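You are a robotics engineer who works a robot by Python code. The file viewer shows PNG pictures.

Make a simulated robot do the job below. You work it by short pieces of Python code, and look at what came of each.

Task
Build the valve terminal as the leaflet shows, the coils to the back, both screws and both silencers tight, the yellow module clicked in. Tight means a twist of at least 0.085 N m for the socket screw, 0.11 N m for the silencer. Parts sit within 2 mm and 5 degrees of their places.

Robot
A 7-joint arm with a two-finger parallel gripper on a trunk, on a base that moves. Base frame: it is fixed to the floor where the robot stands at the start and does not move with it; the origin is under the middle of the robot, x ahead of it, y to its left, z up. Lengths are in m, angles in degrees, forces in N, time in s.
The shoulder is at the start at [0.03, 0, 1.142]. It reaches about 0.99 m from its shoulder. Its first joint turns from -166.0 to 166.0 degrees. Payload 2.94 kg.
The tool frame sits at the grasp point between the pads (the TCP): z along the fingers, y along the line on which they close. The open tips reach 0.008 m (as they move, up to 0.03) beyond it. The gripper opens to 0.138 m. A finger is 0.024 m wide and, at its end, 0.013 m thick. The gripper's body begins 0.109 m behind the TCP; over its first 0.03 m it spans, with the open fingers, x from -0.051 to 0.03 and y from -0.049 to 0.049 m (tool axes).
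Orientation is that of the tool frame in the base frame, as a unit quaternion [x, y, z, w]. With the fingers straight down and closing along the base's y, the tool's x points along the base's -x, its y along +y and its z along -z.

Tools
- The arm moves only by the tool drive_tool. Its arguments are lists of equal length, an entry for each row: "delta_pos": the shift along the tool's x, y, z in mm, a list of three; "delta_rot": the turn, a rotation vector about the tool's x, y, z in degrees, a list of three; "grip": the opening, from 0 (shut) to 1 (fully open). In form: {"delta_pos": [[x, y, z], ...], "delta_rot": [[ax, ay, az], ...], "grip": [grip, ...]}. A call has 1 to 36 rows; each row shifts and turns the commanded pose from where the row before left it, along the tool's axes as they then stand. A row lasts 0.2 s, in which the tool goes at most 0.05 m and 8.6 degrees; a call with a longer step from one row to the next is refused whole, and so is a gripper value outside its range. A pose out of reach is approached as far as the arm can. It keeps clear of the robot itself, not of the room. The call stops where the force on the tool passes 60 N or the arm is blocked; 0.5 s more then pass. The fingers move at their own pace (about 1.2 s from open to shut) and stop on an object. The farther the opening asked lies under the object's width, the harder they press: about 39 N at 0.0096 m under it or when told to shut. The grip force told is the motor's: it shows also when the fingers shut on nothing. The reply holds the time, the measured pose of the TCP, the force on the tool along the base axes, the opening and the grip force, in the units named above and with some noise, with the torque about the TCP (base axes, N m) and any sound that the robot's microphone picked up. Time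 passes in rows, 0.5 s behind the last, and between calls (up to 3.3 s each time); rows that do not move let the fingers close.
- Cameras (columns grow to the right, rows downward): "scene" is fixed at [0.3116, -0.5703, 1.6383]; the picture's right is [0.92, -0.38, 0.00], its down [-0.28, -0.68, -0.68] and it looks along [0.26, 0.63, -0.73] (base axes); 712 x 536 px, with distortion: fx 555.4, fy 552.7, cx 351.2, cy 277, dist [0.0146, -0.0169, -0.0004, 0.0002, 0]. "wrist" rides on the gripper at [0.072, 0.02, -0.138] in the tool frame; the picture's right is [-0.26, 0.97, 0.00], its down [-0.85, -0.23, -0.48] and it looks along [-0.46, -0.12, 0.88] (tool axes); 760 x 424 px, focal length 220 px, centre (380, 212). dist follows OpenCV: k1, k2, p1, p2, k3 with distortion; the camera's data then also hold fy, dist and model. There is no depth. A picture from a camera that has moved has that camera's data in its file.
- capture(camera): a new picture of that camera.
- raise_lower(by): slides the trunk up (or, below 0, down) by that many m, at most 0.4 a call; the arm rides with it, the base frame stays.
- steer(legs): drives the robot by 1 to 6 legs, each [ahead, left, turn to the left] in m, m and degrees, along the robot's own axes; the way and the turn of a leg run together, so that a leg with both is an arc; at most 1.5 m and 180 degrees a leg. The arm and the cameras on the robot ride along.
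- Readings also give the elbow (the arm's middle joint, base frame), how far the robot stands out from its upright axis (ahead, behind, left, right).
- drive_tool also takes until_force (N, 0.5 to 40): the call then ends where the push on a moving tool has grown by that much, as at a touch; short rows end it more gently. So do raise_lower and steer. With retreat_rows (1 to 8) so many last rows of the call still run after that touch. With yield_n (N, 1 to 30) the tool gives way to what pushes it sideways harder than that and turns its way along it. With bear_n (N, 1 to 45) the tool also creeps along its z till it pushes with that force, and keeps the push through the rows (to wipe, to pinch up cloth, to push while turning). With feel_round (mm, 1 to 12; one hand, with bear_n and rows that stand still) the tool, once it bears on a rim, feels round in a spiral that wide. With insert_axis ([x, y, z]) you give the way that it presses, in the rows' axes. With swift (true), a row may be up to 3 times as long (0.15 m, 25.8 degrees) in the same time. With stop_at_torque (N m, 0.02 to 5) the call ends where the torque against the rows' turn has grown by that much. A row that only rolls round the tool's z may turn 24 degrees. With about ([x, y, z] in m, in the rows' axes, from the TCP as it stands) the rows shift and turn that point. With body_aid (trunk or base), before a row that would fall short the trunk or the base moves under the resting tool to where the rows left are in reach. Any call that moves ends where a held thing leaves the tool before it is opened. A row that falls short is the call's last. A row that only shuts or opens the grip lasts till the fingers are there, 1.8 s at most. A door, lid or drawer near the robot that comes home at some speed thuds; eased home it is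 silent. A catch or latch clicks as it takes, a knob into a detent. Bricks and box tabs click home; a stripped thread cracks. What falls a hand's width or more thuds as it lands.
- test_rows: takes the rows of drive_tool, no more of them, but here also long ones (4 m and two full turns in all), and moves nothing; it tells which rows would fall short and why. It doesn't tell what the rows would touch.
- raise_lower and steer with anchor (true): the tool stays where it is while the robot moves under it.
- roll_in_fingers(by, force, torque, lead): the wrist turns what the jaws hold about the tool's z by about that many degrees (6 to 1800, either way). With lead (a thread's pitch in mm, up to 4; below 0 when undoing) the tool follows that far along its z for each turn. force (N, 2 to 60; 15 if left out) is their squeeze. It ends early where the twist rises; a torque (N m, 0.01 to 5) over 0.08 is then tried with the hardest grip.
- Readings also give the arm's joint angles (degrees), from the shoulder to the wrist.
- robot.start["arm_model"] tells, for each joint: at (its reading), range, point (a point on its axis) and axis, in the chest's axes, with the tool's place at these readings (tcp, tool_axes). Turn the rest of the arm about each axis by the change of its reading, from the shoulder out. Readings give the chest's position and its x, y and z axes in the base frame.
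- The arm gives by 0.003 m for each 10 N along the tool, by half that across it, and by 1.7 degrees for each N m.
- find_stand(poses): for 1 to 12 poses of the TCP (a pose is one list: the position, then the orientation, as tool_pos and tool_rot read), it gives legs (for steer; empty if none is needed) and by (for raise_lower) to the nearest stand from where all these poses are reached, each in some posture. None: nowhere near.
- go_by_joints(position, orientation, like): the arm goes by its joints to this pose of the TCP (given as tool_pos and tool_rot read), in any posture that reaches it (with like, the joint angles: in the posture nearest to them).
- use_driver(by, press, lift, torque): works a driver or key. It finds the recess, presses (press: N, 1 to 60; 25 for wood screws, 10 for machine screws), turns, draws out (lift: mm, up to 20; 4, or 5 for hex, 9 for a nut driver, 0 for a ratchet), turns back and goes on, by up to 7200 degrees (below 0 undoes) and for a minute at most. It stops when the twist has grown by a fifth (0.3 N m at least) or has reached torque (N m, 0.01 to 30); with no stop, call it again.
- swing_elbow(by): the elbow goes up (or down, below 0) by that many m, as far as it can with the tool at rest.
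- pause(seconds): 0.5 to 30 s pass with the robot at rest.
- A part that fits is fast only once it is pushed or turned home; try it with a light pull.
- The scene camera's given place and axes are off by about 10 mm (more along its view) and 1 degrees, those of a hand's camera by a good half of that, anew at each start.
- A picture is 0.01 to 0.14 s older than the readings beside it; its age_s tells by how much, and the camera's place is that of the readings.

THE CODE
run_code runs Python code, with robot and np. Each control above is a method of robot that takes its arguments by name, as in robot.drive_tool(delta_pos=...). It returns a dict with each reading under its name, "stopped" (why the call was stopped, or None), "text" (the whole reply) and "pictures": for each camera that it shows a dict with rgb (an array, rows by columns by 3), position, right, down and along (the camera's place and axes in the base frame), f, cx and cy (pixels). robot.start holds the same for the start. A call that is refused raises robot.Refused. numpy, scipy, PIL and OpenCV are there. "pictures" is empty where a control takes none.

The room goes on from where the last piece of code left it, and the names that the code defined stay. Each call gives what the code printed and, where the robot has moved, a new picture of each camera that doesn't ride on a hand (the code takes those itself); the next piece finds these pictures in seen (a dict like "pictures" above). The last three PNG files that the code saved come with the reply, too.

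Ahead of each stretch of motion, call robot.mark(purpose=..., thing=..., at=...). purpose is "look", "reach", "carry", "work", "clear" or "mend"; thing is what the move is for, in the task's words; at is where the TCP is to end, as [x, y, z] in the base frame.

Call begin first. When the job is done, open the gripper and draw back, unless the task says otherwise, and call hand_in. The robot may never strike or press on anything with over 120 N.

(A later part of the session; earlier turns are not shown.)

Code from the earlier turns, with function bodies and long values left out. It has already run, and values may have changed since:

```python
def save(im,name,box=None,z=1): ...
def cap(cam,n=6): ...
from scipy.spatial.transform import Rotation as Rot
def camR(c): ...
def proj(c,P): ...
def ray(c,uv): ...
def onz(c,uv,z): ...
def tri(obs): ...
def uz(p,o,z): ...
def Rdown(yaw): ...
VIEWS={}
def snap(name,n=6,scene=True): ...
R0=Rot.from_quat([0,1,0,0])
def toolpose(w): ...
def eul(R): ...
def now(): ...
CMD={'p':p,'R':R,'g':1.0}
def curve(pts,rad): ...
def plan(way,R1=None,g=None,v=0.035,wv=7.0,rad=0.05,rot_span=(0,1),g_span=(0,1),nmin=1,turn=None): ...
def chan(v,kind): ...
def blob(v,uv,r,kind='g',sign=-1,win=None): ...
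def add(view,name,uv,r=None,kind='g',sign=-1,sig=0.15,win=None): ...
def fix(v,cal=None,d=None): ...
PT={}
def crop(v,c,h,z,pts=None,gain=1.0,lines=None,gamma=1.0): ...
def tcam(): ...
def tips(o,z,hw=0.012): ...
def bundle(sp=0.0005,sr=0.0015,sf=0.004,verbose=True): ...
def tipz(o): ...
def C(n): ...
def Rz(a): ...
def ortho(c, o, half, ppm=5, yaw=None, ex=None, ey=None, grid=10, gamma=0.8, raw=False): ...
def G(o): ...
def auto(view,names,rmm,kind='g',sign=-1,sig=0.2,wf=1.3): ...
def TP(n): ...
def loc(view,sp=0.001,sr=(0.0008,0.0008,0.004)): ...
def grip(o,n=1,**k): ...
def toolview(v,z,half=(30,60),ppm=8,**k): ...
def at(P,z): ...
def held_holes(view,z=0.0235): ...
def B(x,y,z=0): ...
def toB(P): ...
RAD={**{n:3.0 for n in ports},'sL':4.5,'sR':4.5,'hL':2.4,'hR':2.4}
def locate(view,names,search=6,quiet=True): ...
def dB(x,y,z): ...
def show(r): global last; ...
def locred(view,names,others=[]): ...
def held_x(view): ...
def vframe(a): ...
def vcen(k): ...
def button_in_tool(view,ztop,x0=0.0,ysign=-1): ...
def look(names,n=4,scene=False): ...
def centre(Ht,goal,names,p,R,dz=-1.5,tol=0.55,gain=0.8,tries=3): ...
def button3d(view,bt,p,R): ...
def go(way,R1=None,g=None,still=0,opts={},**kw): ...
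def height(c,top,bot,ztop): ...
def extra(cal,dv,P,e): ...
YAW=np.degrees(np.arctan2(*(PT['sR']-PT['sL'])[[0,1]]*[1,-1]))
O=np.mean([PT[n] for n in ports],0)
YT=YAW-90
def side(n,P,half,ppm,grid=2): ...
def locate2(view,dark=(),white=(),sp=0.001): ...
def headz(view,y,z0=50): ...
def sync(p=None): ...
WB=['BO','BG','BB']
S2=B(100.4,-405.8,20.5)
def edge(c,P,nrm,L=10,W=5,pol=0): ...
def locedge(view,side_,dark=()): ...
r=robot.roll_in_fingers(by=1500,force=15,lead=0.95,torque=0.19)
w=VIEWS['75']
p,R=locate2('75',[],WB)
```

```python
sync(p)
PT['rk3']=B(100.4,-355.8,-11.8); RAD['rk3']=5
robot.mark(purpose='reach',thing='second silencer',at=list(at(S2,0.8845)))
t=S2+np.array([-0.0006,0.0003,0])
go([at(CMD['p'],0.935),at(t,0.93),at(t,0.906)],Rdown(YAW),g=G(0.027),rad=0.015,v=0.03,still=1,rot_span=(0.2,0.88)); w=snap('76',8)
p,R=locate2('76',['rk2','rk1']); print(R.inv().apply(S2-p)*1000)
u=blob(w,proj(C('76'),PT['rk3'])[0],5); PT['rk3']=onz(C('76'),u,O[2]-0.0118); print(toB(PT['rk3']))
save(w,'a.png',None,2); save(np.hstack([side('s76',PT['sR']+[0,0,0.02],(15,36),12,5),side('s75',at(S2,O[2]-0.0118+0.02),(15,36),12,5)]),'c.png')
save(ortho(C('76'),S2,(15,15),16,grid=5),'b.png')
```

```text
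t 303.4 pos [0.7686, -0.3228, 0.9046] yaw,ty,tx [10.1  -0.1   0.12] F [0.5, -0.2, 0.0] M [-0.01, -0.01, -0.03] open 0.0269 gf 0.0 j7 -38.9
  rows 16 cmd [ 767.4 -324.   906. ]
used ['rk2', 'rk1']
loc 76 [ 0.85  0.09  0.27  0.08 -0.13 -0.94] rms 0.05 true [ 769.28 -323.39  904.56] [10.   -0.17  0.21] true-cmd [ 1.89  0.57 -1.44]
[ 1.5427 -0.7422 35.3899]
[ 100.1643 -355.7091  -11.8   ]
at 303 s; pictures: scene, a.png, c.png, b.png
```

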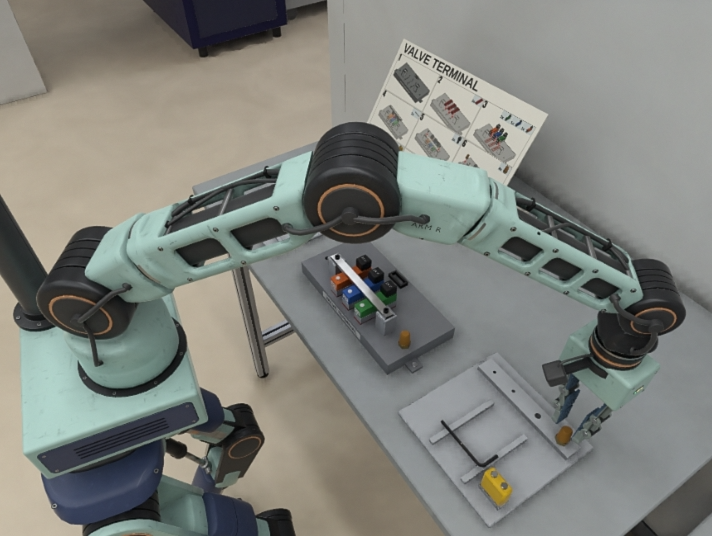

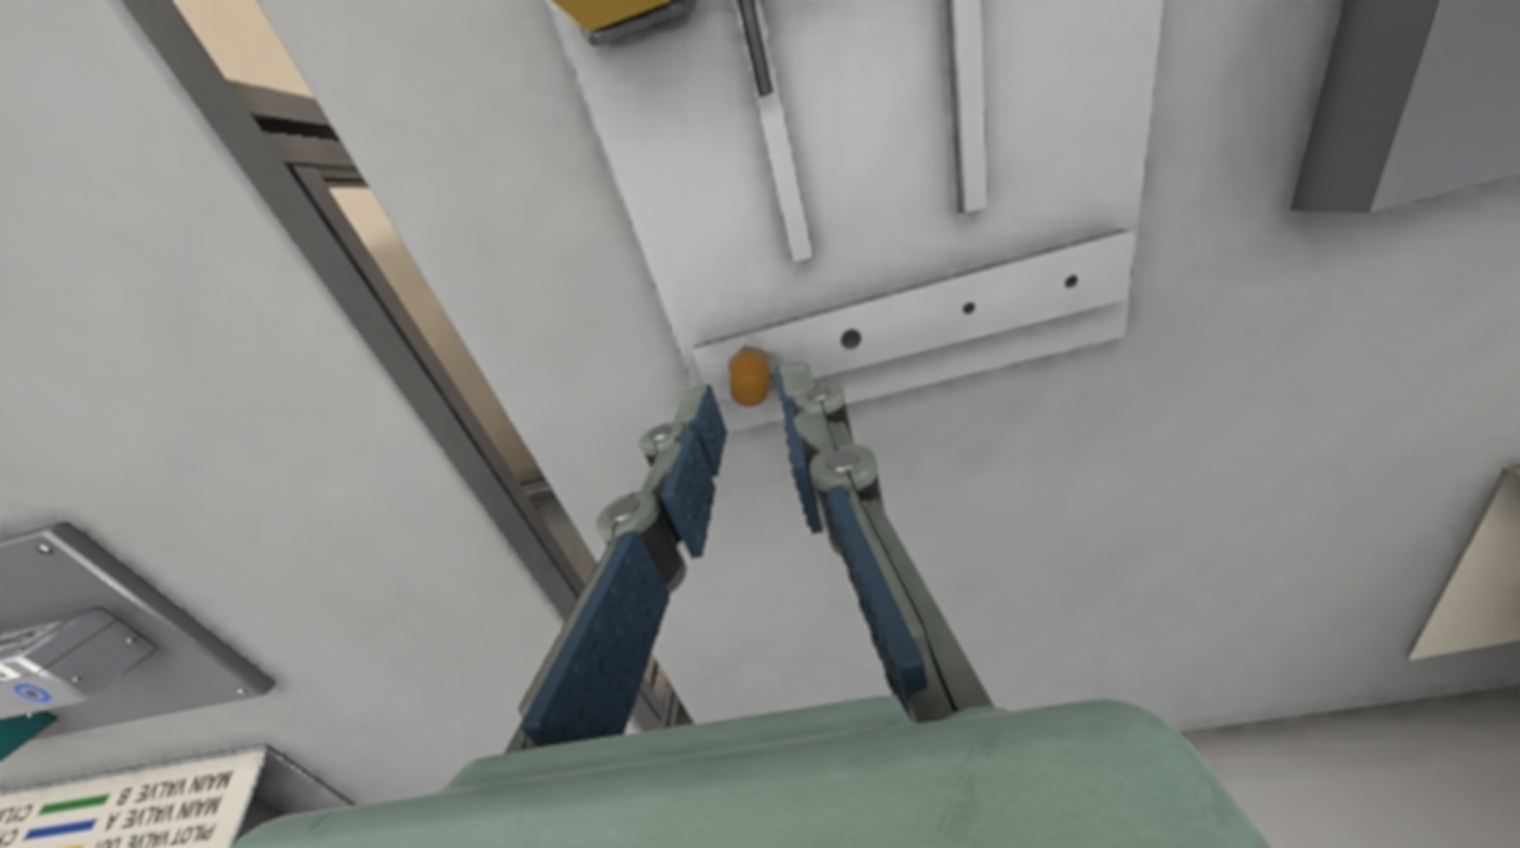

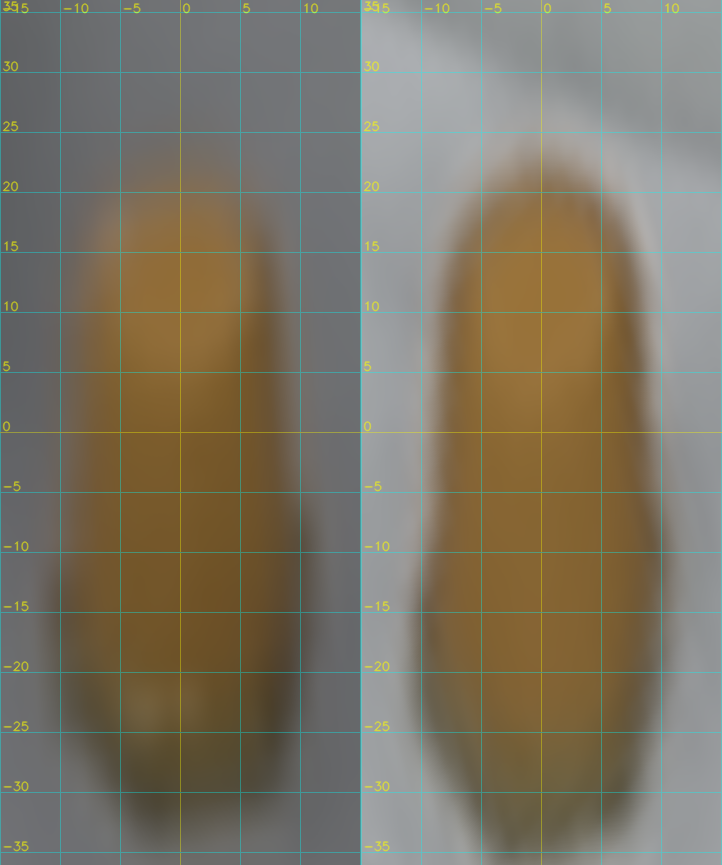

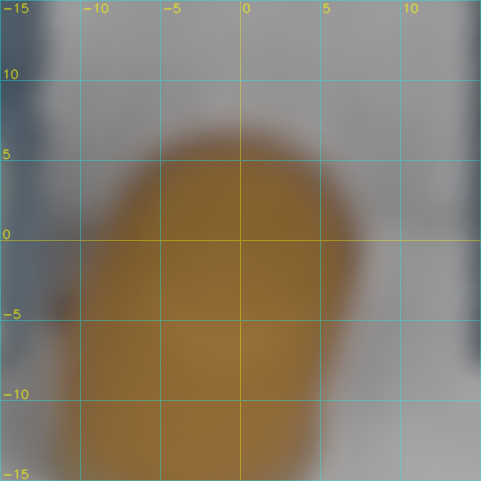

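```python
CMD['R']=Rot.from_euler('zyx',[10.05,-0.12,0.15],degrees=True)*R0
d=S2-(p+R.apply([0,0,0.016])); print(d*1000)
dd=d*np.array([0.7,0.7,1])
go([CMD['p']+dd*[1,1,0.25],CMD['p']+dd],Rdown(YAW),v=0.008,rad=0.003,still=1); w=snap('77',6,False)
p,R=locate2('77',['rk3','rk2','rk1']); hh=R.inv().apply(S2-p); print(hh*1000)
save(toolview(w,hh[2],(30,25),16,grid=5),'a.png')
```

```text
[ -1.3343  -0.9288 -19.3974]
t 304.6 pos [0.7655, -0.3249, 0.8847] yaw,ty,tx [10.56  0.09 -0.24] F [0.1, 1.2, 0.1] M [0.01, 0.0, 0.0] open 0.0269 gf 0.0 j7 -39.2
  rows 5 cmd [ 766.5 -324.6  886.6]
used ['rk3', 'rk2', 'rk1']
loc 77 [ 1.09 -1.05 -1.11 -0.16 -0.09 -2.04] rms 0.05 true [ 767.15 -324.99  884.13] [10.52 -0.07 -0.35] true-cmd [ 0.69 -0.38 -2.48]
[-0.9562  0.6557 14.9548]
at 305 s; pictures: scene, a.png
```

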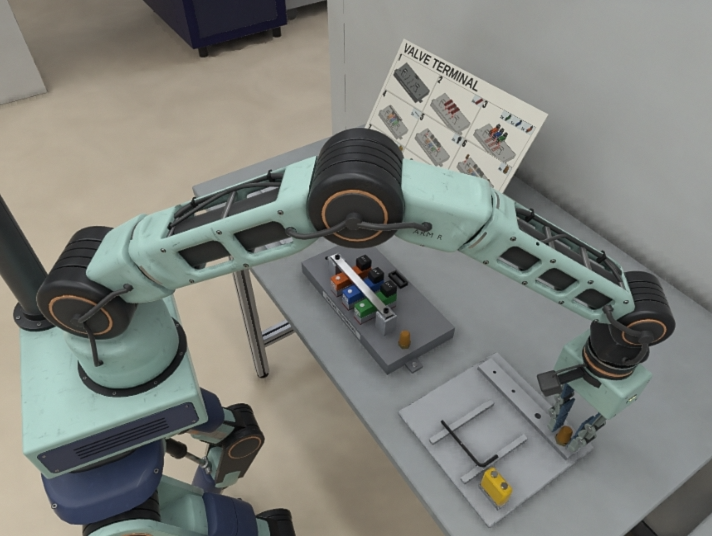

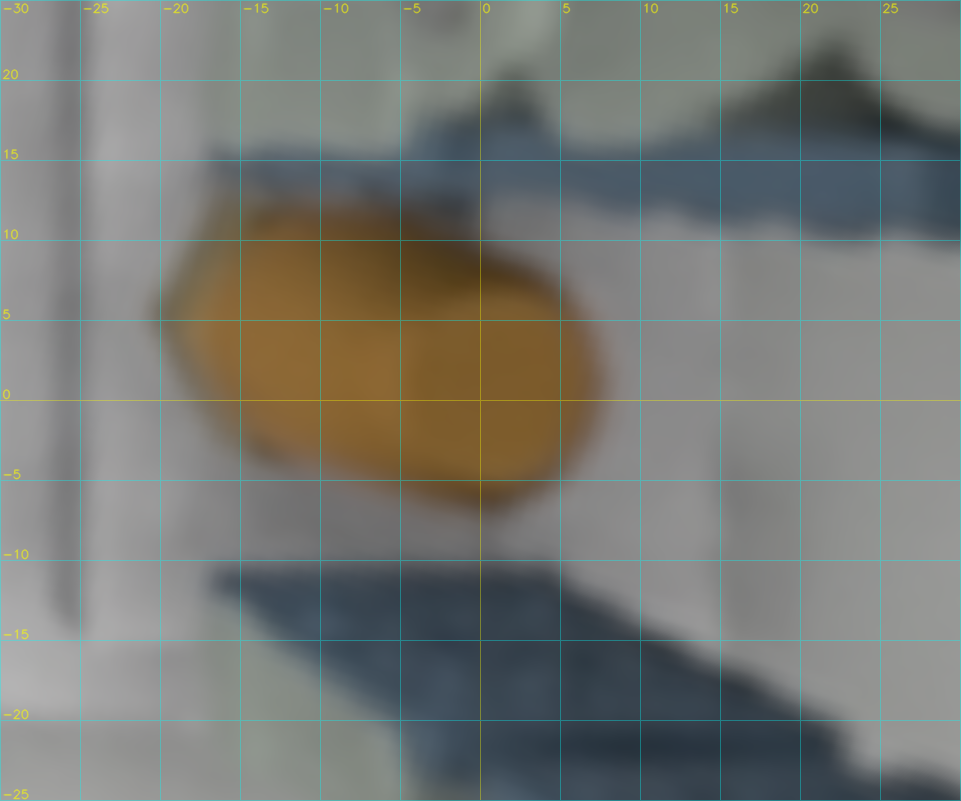

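```python
d=S2-(p+R.apply([0,0,0.0157]))
go(CMD['p']+d*np.array([0.6,0.6,1]),v=0.006,still=1); w=snap('78',5,False)
p,R=locate2('78',['rk3','rk2','rk1']); hh=R.inv().apply(S2-p); print(hh*1000)
assert abs(hh[0])<0.00105 and abs(hh[1])<0.0011
grip(0.0115); assert 0.015<last['opening']<0.020
w=snap('79',5,False)
HS=np.array([hh[0],-0.0001,hh[2]+0.036])
Rl=Rdown(YT+180); t=PT['sL']-Rl.apply(HS)+np.array([0.001,0.0003,0])
robot.mark(purpose='carry',thing='second silencer',at=list(at(t,0.9)))
go([at(CMD['p'],0.98),at(t,0.985),at(t,0.908)],Rl,rad=0.03,v=0.04,still=1,rot_span=(0.17,0.85),wv=8.4); w=snap('80',8)
PT['scL']=B(-6.15,80.1,48); RAD['scL']=5
p,R=locate2('80',['scL'],['BO','BB']); print(toB(p+R.apply(HS))-toB(PT['sL']))
save(w,'b.png',None,2)
save(np.hstack([toolview(VIEWS[v],hh[2],(25,20),15,grid=5,gamma=0.6) for v in ('79','80')]),'a.png'); save(crop(VIEWS['s80'],(330,240),(30,30),14,pts=proj(C('s80'),p+R.apply(np.array([HS,HS-[0,0,0.036]])))),'c.png')
```

```text
t 305.1 pos [0.7664, -0.3227, 0.8857] yaw,ty,tx [10.56  0.09 -0.24] F [-0.4, -0.2, -0.3] M [0.0, 0.01, 0.03] open 0.0269 gf 0.0 j7 -39.1
  rows 2 cmd [ 767.  -324.1  887.3]
used ['rk3', 'rk2', 'rk1']
loc 78 [ 0.69 -1.35  0.19 -0.06 -0.09 -1.91] rms 0.06 true [ 768.   -324.    884.84] [10.51  0.07 -0.34] true-cmd [ 1.05  0.12 -2.5 ]
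[ 0.0196 -0.1662 15.6749]
t 305.6 pos [0.7664, -0.3226, 0.8857] yaw,ty,tx [10.56  0.09 -0.24] F [0.0, 0.2, -0.7] M [0.0, 0.0, -0.02] open 0.0178 gf 19.7 j7 -39.1
   > mean force: [-0.53, -0.32, 0.01]
t 310.7 pos [0.5751, 0.185, 0.9065] yaw,ty,tx [100.23   0.34   0.13] F [-0.7, 0.5, 0.0] M [0.02, -0.01, 0.01] open 0.0178 gf 20.0 j7 -55.3
  rows 24 cmd [575.9 186.1 908. ]
used ['scL', 'BO']
loc 80 [-0.53 -0.39 -0.86 -0.07  0.01  1.86] rms 0.1 true [574.59 185.46 907.04] [100.24   0.36   0.03] true-cmd [-1.27 -0.6  -0.96]
[-0.6257 -0.1621  6.708 ]
at 311 s; pictures: scene, b.png, a.png, c.png
```

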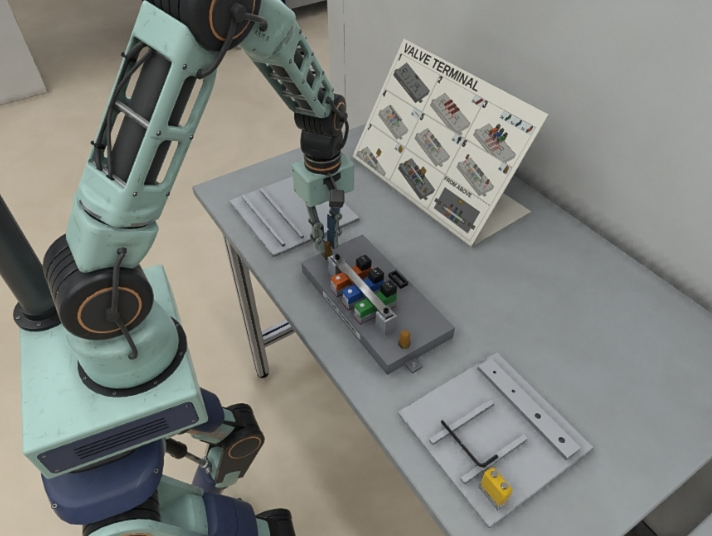

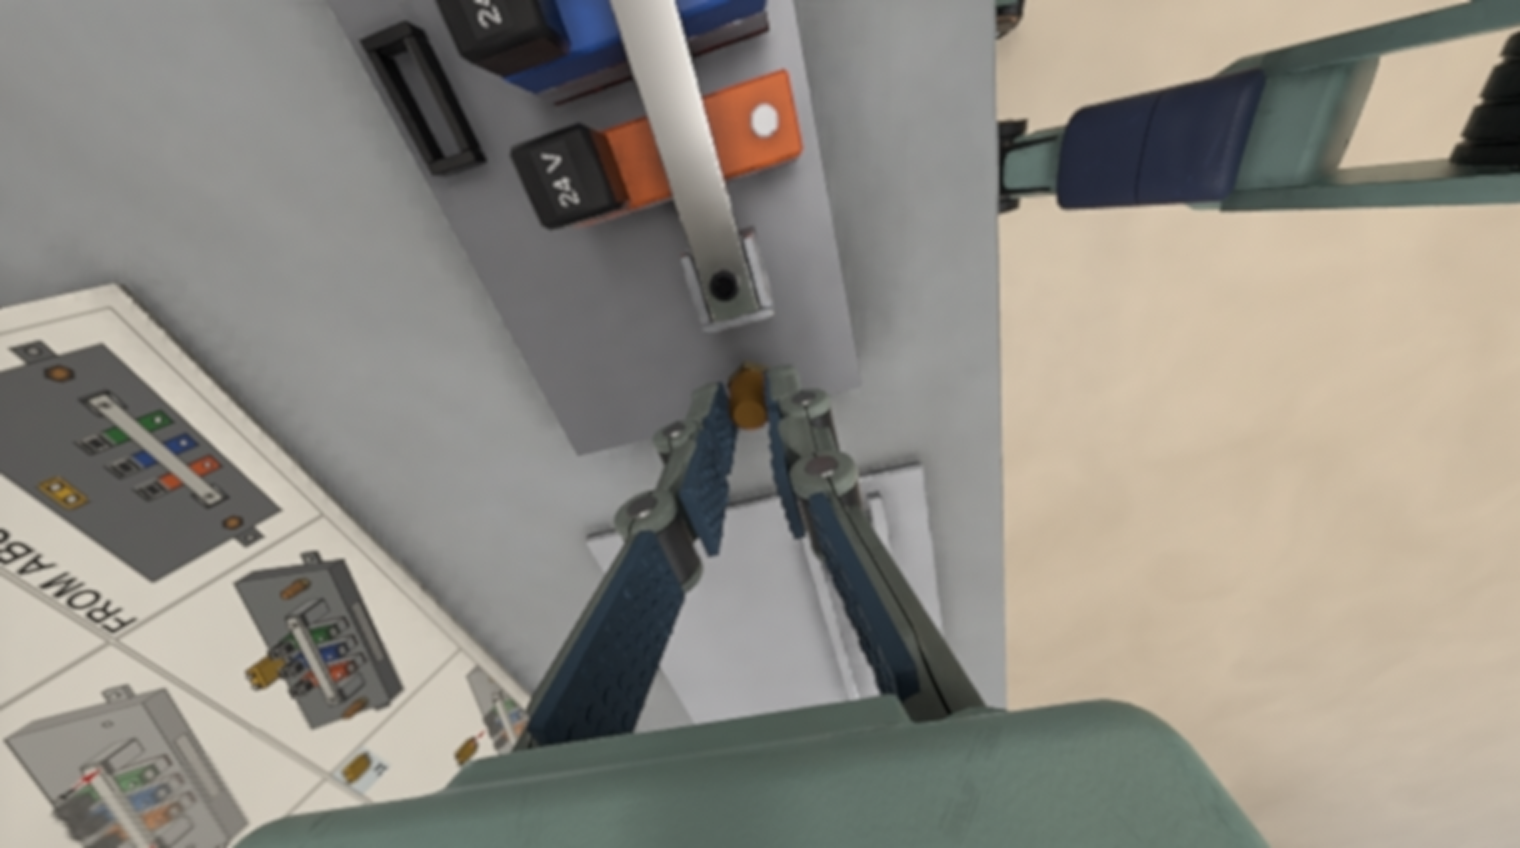

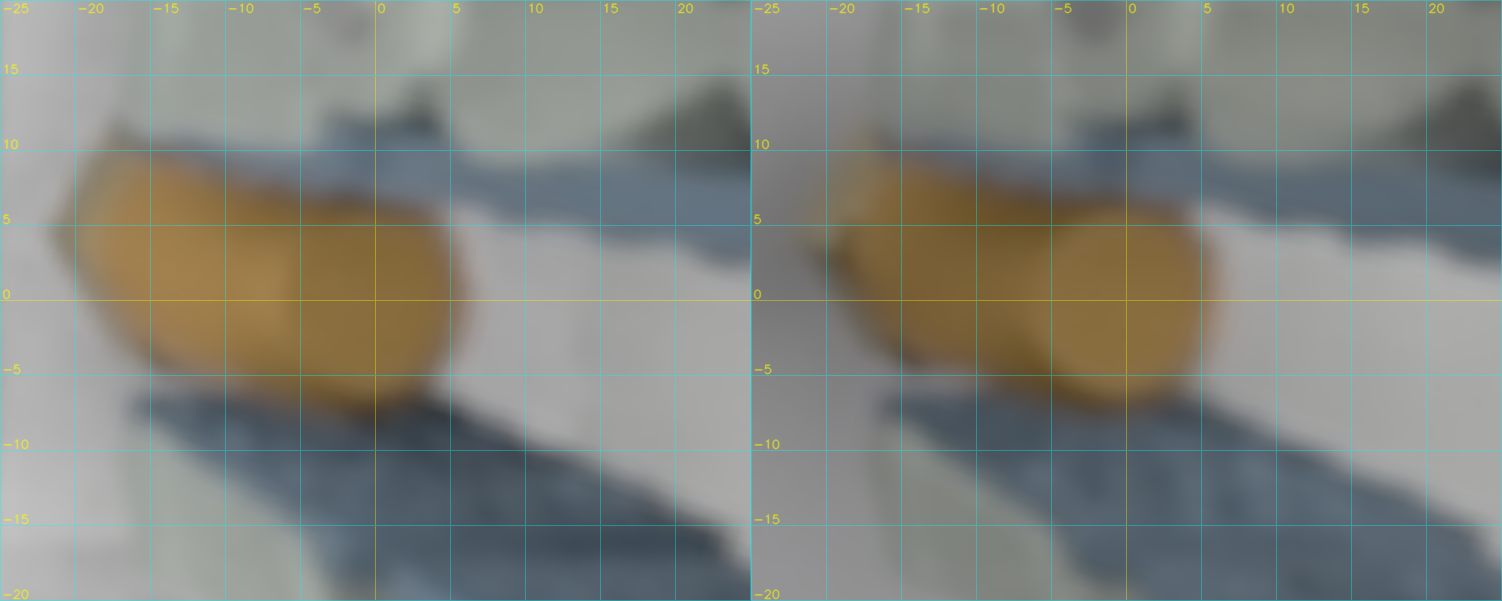

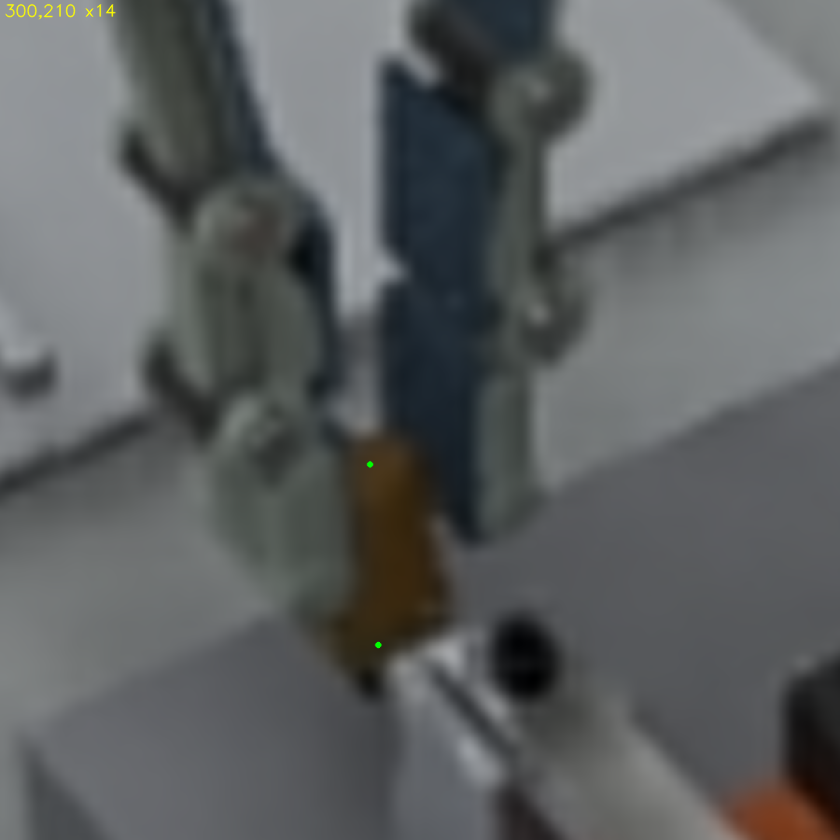

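```python
HS[0]=0.0006
c=dB(0.3,0.55,0)
go([CMD['p']+c+dB(0,0,-1.5),CMD['p']+c+dB(0,0,-9.5)],Rot.from_euler('y',-0.22,degrees=True)*CMD['R'],v=0.002,rad=0.0005,rot_span=(0,0.4),opts=dict(until_force=3)); w=snap('81',6)
p,R=locate2('81',['scL'],['BO','BB']); print(toB(p+R.apply(HS))-toB(PT['sL']))
save(np.hstack([toolview(VIEWS[v],hh[2],(25,20),15,grid=5,gamma=0.6) for v in ('80','81')]),'a.png'); save(crop(VIEWS['s81'],(330,240),(30,30),14),'c.png')
```

```text
t 312.3 pos [0.5746, 0.1857, 0.9003] yaw,ty,tx [100.14   0.06  -0.25] F [-0.4, -1.3, 0.8] M [-0.04, 0.06, -0.02] open 0.0178 gf 19.3 j7 -54.2
   > stopped in row 5: the force on the tool changed by as much as was asked; the commanded pose now lies on the row's line, as far along as the tool got
  rows 6 cmd [576.1 186.7 901. ]
used ['scL', 'BO']
loc 81 [-0.58  1.23 -0.59  0.12  0.04  0.77] rms 0.04 true [574.61 185.7  899.7 ] [100.27  -0.03  -0.25] true-cmd [-1.44 -0.95 -1.29]
[-0.2632 -0.8149 -0.6341]
at 312 s; pictures: scene, a.png, c.png
```

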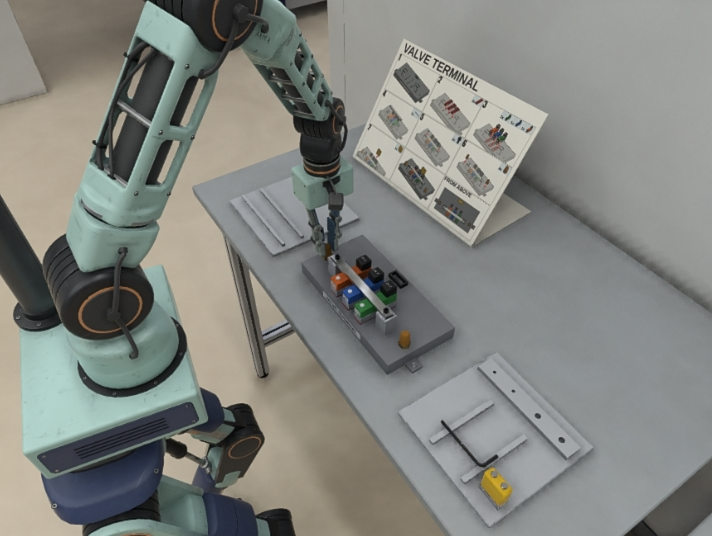

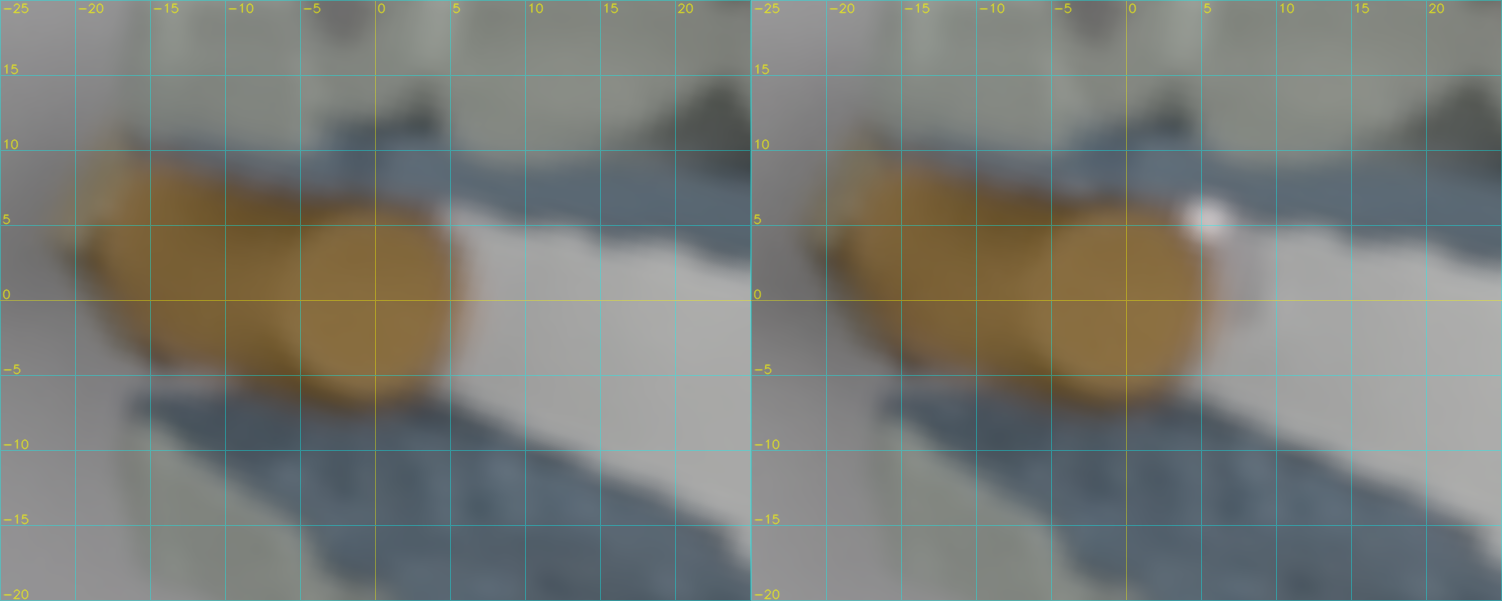

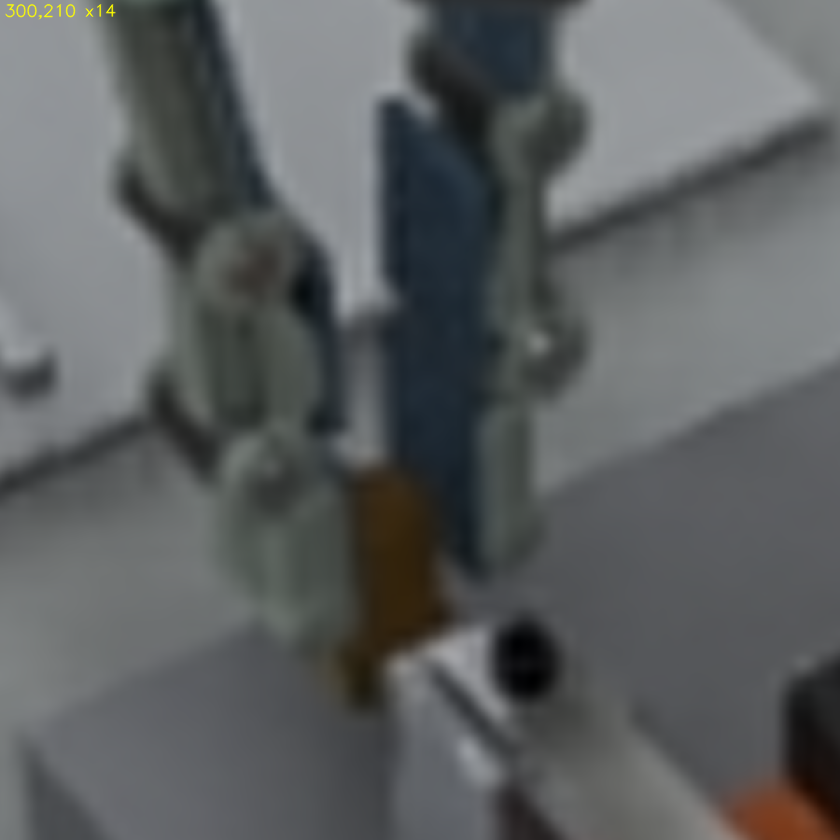

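```python
robot.mark(purpose='work',thing='second silencer',at=[0.5746,0.1857,0.895])
r=robot.roll_in_fingers(by=1700, force=15, lead=0.95, torque=0.19)
show(r)
print(r['text'])
snap('82',3,scene=True)
save(side('82',PT['sL']+np.array([0,0,0.02]),(15,36),12,5),'a.png')
```

```text
t 358.0 pos [0.5757, 0.1845, 0.897] yaw,ty,tx [-11.48  -0.16  -0.71] F [-0.1, 0.5, 0.2] M [-0.01, -0.02, 0.01] open 0.0266 gf 0.0 j7 37.4
   > mean force: [0.16, -0.06, 0.27]
   > fingers rolled: 1067.0
   > strokes: 9
   > stopped: the twist at the wrist rose to the torque asked for
clock: 358.0
tool_pos: [0.5757, 0.1845, 0.897]
tool_rot: [0.1, 0.995, -0.006, 0.002]
wrist_force: [-0.1, 0.5, 0.2]
mean force: [0.16, -0.06, 0.27]
moment: [-0.01, -0.02, 0.01]
opening: 0.0266
gripper_force: 0.0
joint angles: [-34.3, 29.0, -5.9, 117.4, 3.9, 34.0, 37.4]
elbow: [0.3743, 0.0921, 1.4421]
trunk travel left (down, up): [-0.362, 0.092]
robot x, y, heading: [0.1747, -0.0185, -0.0]
stands out: [0.456, 0.283, 0.283, 0.283]
chest position: [0.1727, -0.0195, 1.1431]
chest axes: [[1.0, 0.0019, 0.0], [-0.0019, 1.0, 0.0], [0.0, 0.0, 1.0]]
fingers rolled: 1067.0
strokes: 9
stopped: the twist at the wrist rose to the torque asked for
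at 358 s; pictures: scene, a.png
```

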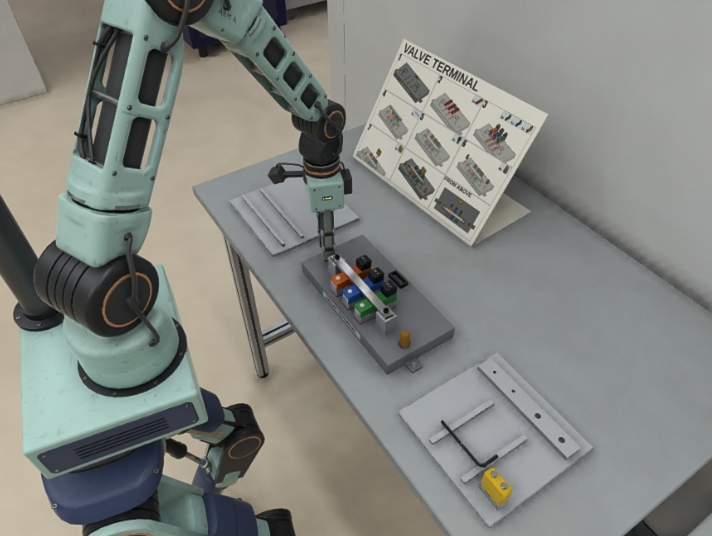

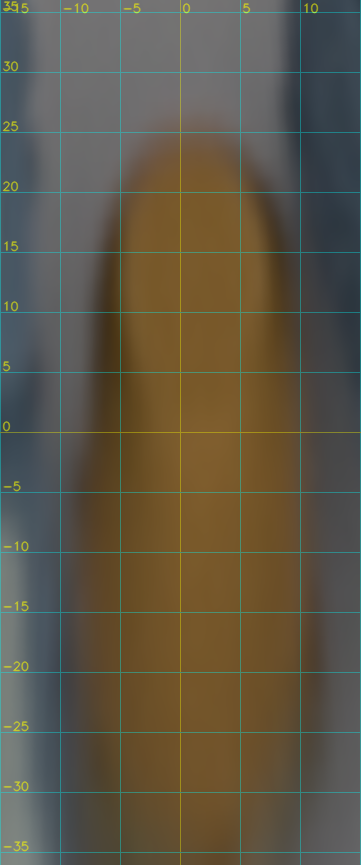

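```python
sync()
print(CMD['p'],eul(CMD['R']),CMD['g'])
print(list(VIEWS.keys()))
import inspect
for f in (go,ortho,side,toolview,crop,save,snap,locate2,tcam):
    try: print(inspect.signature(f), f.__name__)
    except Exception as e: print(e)
for n in VIEWS:
    try:
        c=C(n)
        P=B(87,0,3)
        uv=proj(c,P)
        d=np.linalg.norm(np.array(c['position'])-P)
        h,w=c['rgb'].shape[:2]
        if 0<uv[0]<w and 0<uv[1]<h and not n.startswith('s'):
            print(n,np.round(uv),round(d,3),np.round(toB(c['position'])))
    except Exception as e: print(n,e)
```

```text
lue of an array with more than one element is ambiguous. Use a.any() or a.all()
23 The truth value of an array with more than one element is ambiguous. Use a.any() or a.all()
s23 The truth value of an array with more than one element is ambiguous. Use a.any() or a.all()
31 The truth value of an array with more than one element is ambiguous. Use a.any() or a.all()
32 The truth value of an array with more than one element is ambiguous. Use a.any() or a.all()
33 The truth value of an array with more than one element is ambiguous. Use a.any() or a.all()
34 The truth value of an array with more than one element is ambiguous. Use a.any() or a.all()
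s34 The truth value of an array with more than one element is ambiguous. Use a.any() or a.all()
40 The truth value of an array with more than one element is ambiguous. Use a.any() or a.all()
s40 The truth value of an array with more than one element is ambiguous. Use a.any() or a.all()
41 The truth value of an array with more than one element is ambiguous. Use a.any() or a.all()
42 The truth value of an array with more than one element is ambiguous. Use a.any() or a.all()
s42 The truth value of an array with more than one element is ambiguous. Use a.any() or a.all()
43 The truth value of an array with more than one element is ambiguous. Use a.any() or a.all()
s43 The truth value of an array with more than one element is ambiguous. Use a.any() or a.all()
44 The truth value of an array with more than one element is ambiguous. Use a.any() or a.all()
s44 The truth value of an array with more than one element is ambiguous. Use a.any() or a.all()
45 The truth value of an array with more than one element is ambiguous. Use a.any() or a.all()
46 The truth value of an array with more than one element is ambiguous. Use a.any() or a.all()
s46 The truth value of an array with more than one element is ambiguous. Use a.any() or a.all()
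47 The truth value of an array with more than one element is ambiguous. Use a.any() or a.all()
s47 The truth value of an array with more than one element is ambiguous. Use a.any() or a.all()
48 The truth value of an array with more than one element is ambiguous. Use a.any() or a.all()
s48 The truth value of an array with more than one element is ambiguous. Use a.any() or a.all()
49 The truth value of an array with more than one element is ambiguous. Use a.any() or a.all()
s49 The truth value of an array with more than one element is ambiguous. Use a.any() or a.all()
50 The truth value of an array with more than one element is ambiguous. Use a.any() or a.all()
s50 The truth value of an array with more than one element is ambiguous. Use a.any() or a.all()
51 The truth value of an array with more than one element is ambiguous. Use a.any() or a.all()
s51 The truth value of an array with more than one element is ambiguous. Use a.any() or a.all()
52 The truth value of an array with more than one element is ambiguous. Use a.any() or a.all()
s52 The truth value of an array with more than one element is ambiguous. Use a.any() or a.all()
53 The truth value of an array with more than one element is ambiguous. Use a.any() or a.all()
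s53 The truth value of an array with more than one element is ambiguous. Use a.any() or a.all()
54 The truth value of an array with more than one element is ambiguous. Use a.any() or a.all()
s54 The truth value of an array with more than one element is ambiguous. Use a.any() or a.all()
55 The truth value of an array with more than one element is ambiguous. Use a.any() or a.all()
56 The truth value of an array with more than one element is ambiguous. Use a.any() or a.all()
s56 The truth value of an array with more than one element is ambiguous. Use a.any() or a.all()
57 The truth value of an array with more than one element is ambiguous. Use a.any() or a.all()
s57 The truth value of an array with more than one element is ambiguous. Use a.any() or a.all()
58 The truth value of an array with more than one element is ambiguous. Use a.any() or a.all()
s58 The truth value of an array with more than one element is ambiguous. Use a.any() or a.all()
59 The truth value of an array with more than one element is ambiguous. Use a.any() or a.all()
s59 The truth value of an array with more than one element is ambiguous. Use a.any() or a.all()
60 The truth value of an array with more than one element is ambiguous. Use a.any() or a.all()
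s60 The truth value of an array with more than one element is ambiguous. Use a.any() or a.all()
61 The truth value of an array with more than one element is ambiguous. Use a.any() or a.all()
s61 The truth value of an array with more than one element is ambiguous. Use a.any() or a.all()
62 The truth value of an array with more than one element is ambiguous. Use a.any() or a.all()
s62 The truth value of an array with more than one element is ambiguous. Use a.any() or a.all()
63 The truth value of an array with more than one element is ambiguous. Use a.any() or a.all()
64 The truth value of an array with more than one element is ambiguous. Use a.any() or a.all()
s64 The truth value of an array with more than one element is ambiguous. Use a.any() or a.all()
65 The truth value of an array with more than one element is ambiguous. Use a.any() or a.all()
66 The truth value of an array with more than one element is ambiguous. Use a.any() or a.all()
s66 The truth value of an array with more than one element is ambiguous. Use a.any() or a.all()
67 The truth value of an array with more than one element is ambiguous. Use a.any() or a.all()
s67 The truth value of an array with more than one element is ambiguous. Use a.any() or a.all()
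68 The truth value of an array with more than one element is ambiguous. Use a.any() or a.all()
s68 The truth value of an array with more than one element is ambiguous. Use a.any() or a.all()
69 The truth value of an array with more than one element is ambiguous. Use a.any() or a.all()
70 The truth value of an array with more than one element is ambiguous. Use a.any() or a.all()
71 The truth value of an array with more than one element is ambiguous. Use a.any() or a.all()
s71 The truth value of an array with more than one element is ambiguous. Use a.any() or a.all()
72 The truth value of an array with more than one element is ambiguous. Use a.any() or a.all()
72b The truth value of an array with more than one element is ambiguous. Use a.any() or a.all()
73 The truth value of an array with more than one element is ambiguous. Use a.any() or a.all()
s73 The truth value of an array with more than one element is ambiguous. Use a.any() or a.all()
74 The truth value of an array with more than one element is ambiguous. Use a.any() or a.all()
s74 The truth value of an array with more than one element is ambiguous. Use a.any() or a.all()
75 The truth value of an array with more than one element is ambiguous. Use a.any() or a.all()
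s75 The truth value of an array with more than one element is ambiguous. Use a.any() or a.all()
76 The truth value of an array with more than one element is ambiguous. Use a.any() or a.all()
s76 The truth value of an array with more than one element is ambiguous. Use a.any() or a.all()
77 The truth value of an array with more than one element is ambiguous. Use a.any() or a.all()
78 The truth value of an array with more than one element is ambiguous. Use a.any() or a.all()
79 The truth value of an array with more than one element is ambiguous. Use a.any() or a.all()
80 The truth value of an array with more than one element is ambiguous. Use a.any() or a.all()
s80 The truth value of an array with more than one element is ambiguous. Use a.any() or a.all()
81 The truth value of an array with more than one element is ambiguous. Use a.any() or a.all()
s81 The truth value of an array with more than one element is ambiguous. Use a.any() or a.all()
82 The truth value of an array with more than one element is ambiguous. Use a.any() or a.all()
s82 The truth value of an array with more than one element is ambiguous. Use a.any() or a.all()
at 358 s; pictures: none, as the robot has not moved
```

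```python
print(CMD['p'],eul(CMD['R']),CMD['g'])
print(C('82').keys())
def good(P):
  for n in VIEWS:
    if n.startswith('s'): continue
    try:
        c=C(n)
        uv=np.ravel(proj(c,P))
        d=np.linalg.norm(np.array(c['position'])-P)
        h,w=c['rgb'].shape[:2]
        if 0<uv[0]<w and 0<uv[1]<h and np.dot(P-np.array(c['position']),c['along'])>0:
            print(n,np.round(uv),round(d,3),np.round(toB(np.array(c['position']))))
    except Exception as e: print(n,str(e)[:30])
good(B(87,0,3))
print('module')
good(B(-45,-408,20))
```

```text
[0.576  0.1853 0.8975] [-11.4792  -0.1593  -0.707 ] 0.19275362318840578
dict_keys(['position', 'right', 'down', 'along', 'f', 'cx', 'cy', 'age_s', 'rgb', 'f32', 'tp', 'tq', 'open', 'joints'])
0 [410. 234.] 0.54 [-212.   62.  449.]
1 [403. 165.] 0.466 [-46.  12. 449.]
2 [397. 233.] 0.378 [-31. 174. 317.]
3 [486. 302.] 0.405 [ -2. 318. 239.]
4 [512. 357.] 0.385 [ -0. 337. 168.]
5 [522. 374.] 0.378 [ -1. 338. 147.]
6 [476. 208.] 0.222 [ 26. 112. 184.]
7 [481. 213.] 0.216 [ 24. 113. 176.]
8 [486. 218.] 0.206 [ 25. 112. 165.]
9 [487. 219.] 0.207 [ 24. 113. 164.]
10 [514. 377.] 0.425 [ -2. 383. 164.]
11 [474. 119.] 0.191 [ 24.  34. 180.]
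12 [482. 121.] 0.176 [ 25.  34. 164.]
13 [108. 350.] 0.481 [-99. 413. 167.]
14 [399. 267.] 0.241 [-73.  23. 182.]
15 [397. 267.] 0.24 [-71.  26. 181.]
16 [396. 267.] 0.239 [-71.  27. 180.]
17 [397. 267.] 0.238 [-71.  25. 180.]
18 [398. 276.] 0.229 [-71.  26. 167.]
19 [367. 356.] 0.404 [ 94. 354. 198.]
20 [367. 355.] 0.404 [ 94. 354. 199.]
21 [376. 364.] 0.429 [ 55. 379. 201.]
22 [375. 396.] 0.409 [ 55. 377. 158.]
23 [473. 197.] 0.233 [ 23. 108. 199.]
31 [471. 199.] 0.231 [ 26. 108. 198.]
32 [471. 199.] 0.231 [ 26. 108. 197.]
33 [472. 198.] 0.23 [ 25. 107. 197.]
34 [478. 205.] 0.219 [ 24. 107. 183.]
40 [411. 375.] 0.466 [ 86. 422. 202.]
41 [413. 410.] 0.449 [ 86. 422. 157.]
42 [464. 116.] 0.209 [ 25.  32. 200.]
43 [471. 120.] 0.194 [ 24.  33. 183.]
44 [427. 388.] 0.511 [ 97. 470. 202.]
45 [432. 422.] 0.495 [ 99. 471. 155.]
46 [292. 210.] 0.237 [-25. -74. 198.]
47 [286. 217.] 0.222 [-24. -73. 181.]
48 [411. 398.] 0.462 [  22. -425.  174.]
49 [413. 415.] 0.455 [  22. -424.  153.]
50 [302. 221.] 0.261 [-32. -94. 215.]
51 [299. 223.] 0.253 [-31. -95. 205.]
52 [297. 225.] 0.251 [-31. -92. 205.]
53 [438. 363.] 0.368 [  77. -328.  170.]
54 [439. 374.] 0.363 [  75. -329.  156.]
55 [438. 375.] 0.363 [  74. -329.  156.]
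56 [436. 356.] 0.372 [  76. -327.  179.]
57 [324. 253.] 0.297 [ -31. -153.  228.]
58 [321. 260.] 0.286 [ -31. -153.  214.]
59 [460.  58.] 0.221 [ 20.  -7. 213.]
60 [476.  71.] 0.221 [ 13.  -3. 211.]
64 [257. 124.] 0.256 [-34.   9. 228.]
65 [259. 125.] 0.254 [-33.   8. 227.]
66 [253. 126.] 0.242 [-31.   8. 214.]
67 [434. 263.] 0.282 [-22. 154. 212.]
71 [339. 297.] 0.304 [ -25. -205.  198.]
72 [339. 299.] 0.302 [ -25. -205.  195.]
72b [337. 299.] 0.3 [ -26. -203.  194.]
73 [336. 304.] 0.296 [ -25. -203.  187.]
75 [544. 210.] 0.254 [-68. -92. 181.]
80 [208.  54.] 0.229 [-24.  57. 194.]
81 [202.  53.] 0.223 [-25.  58. 187.]
82 [335. 304.] 0.294 [-59. 180. 184.]
module
0 [238. 256.] 0.657 [-212.   62.  449.]
1 [201. 193.] 0.601 [-46.  12. 449.]
2 [262. 347.] 0.654 [-31. 174. 317.]
11 [411. 410.] 0.475 [ 24.  34. 180.]
12 [413. 422.] 0.47 [ 25.  34. 164.]
23 [418. 416.] 0.55 [ 23. 108. 199.]
31 [417. 417.] 0.55 [ 26. 108. 198.]
32 [417. 417.] 0.55 [ 26. 108. 197.]
33 [417. 417.] 0.549 [ 25. 107. 197.]
42 [408. 396.] 0.48 [ 25.  32. 200.]
43 [410. 410.] 0.475 [ 24.  33. 183.]
48 [493.  93.] 0.169 [  22. -425.  174.]
49 [510.  92.] 0.149 [  22. -424.  153.]
59 [410. 373.] 0.45 [ 20.  -7. 213.]
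60 [384. 373.] 0.451 [ 13.  -3. 211.]
61 [107.  24.] 0.214 [  28. -274.  170.]
62 [71.  4.] 0.202 [  29. -278.  156.]
63 [76.  9.] 0.203 [  28. -277.  157.]
67 [289. 415.] 0.595 [-22. 154. 212.]
74 [400. 380.] 0.393 [ 24. -58. 185.]
75 [109. 284.] 0.355 [-68. -92. 181.]
82 [ 65. 376.] 0.611 [-59. 180. 184.]
at 358 s; pictures: none, as the robot has not moved
```

```python
ims=[ortho(C(n),B(80,0,0),(30,35),7,grid=10) for n in ['12','42','59','9','47','64']]
print([i.shape for i in ims])
save(np.vstack([np.hstack(ims[:3]),np.hstack(ims[3:])]),'a.png')
save(np.hstack([crop(VIEWS[n],np.ravel(proj(C(n),B(80,0,3))),45,6) for n in ['12','59','64']]),'b.png')
save(np.hstack([crop(VIEWS[n],np.ravel(proj(C(n),B(-45,-408,5))),60,5) for n in ['48','49']]+[crop(VIEWS['s82'],(497,487),30,10)]),'c.png')
```

```text
[(491, 421, 3), (491, 421, 3), (491, 421, 3), (491, 421, 3), (491, 421, 3), (491, 421, 3)]
at 358 s; pictures: a.png, b.png, c.png
```

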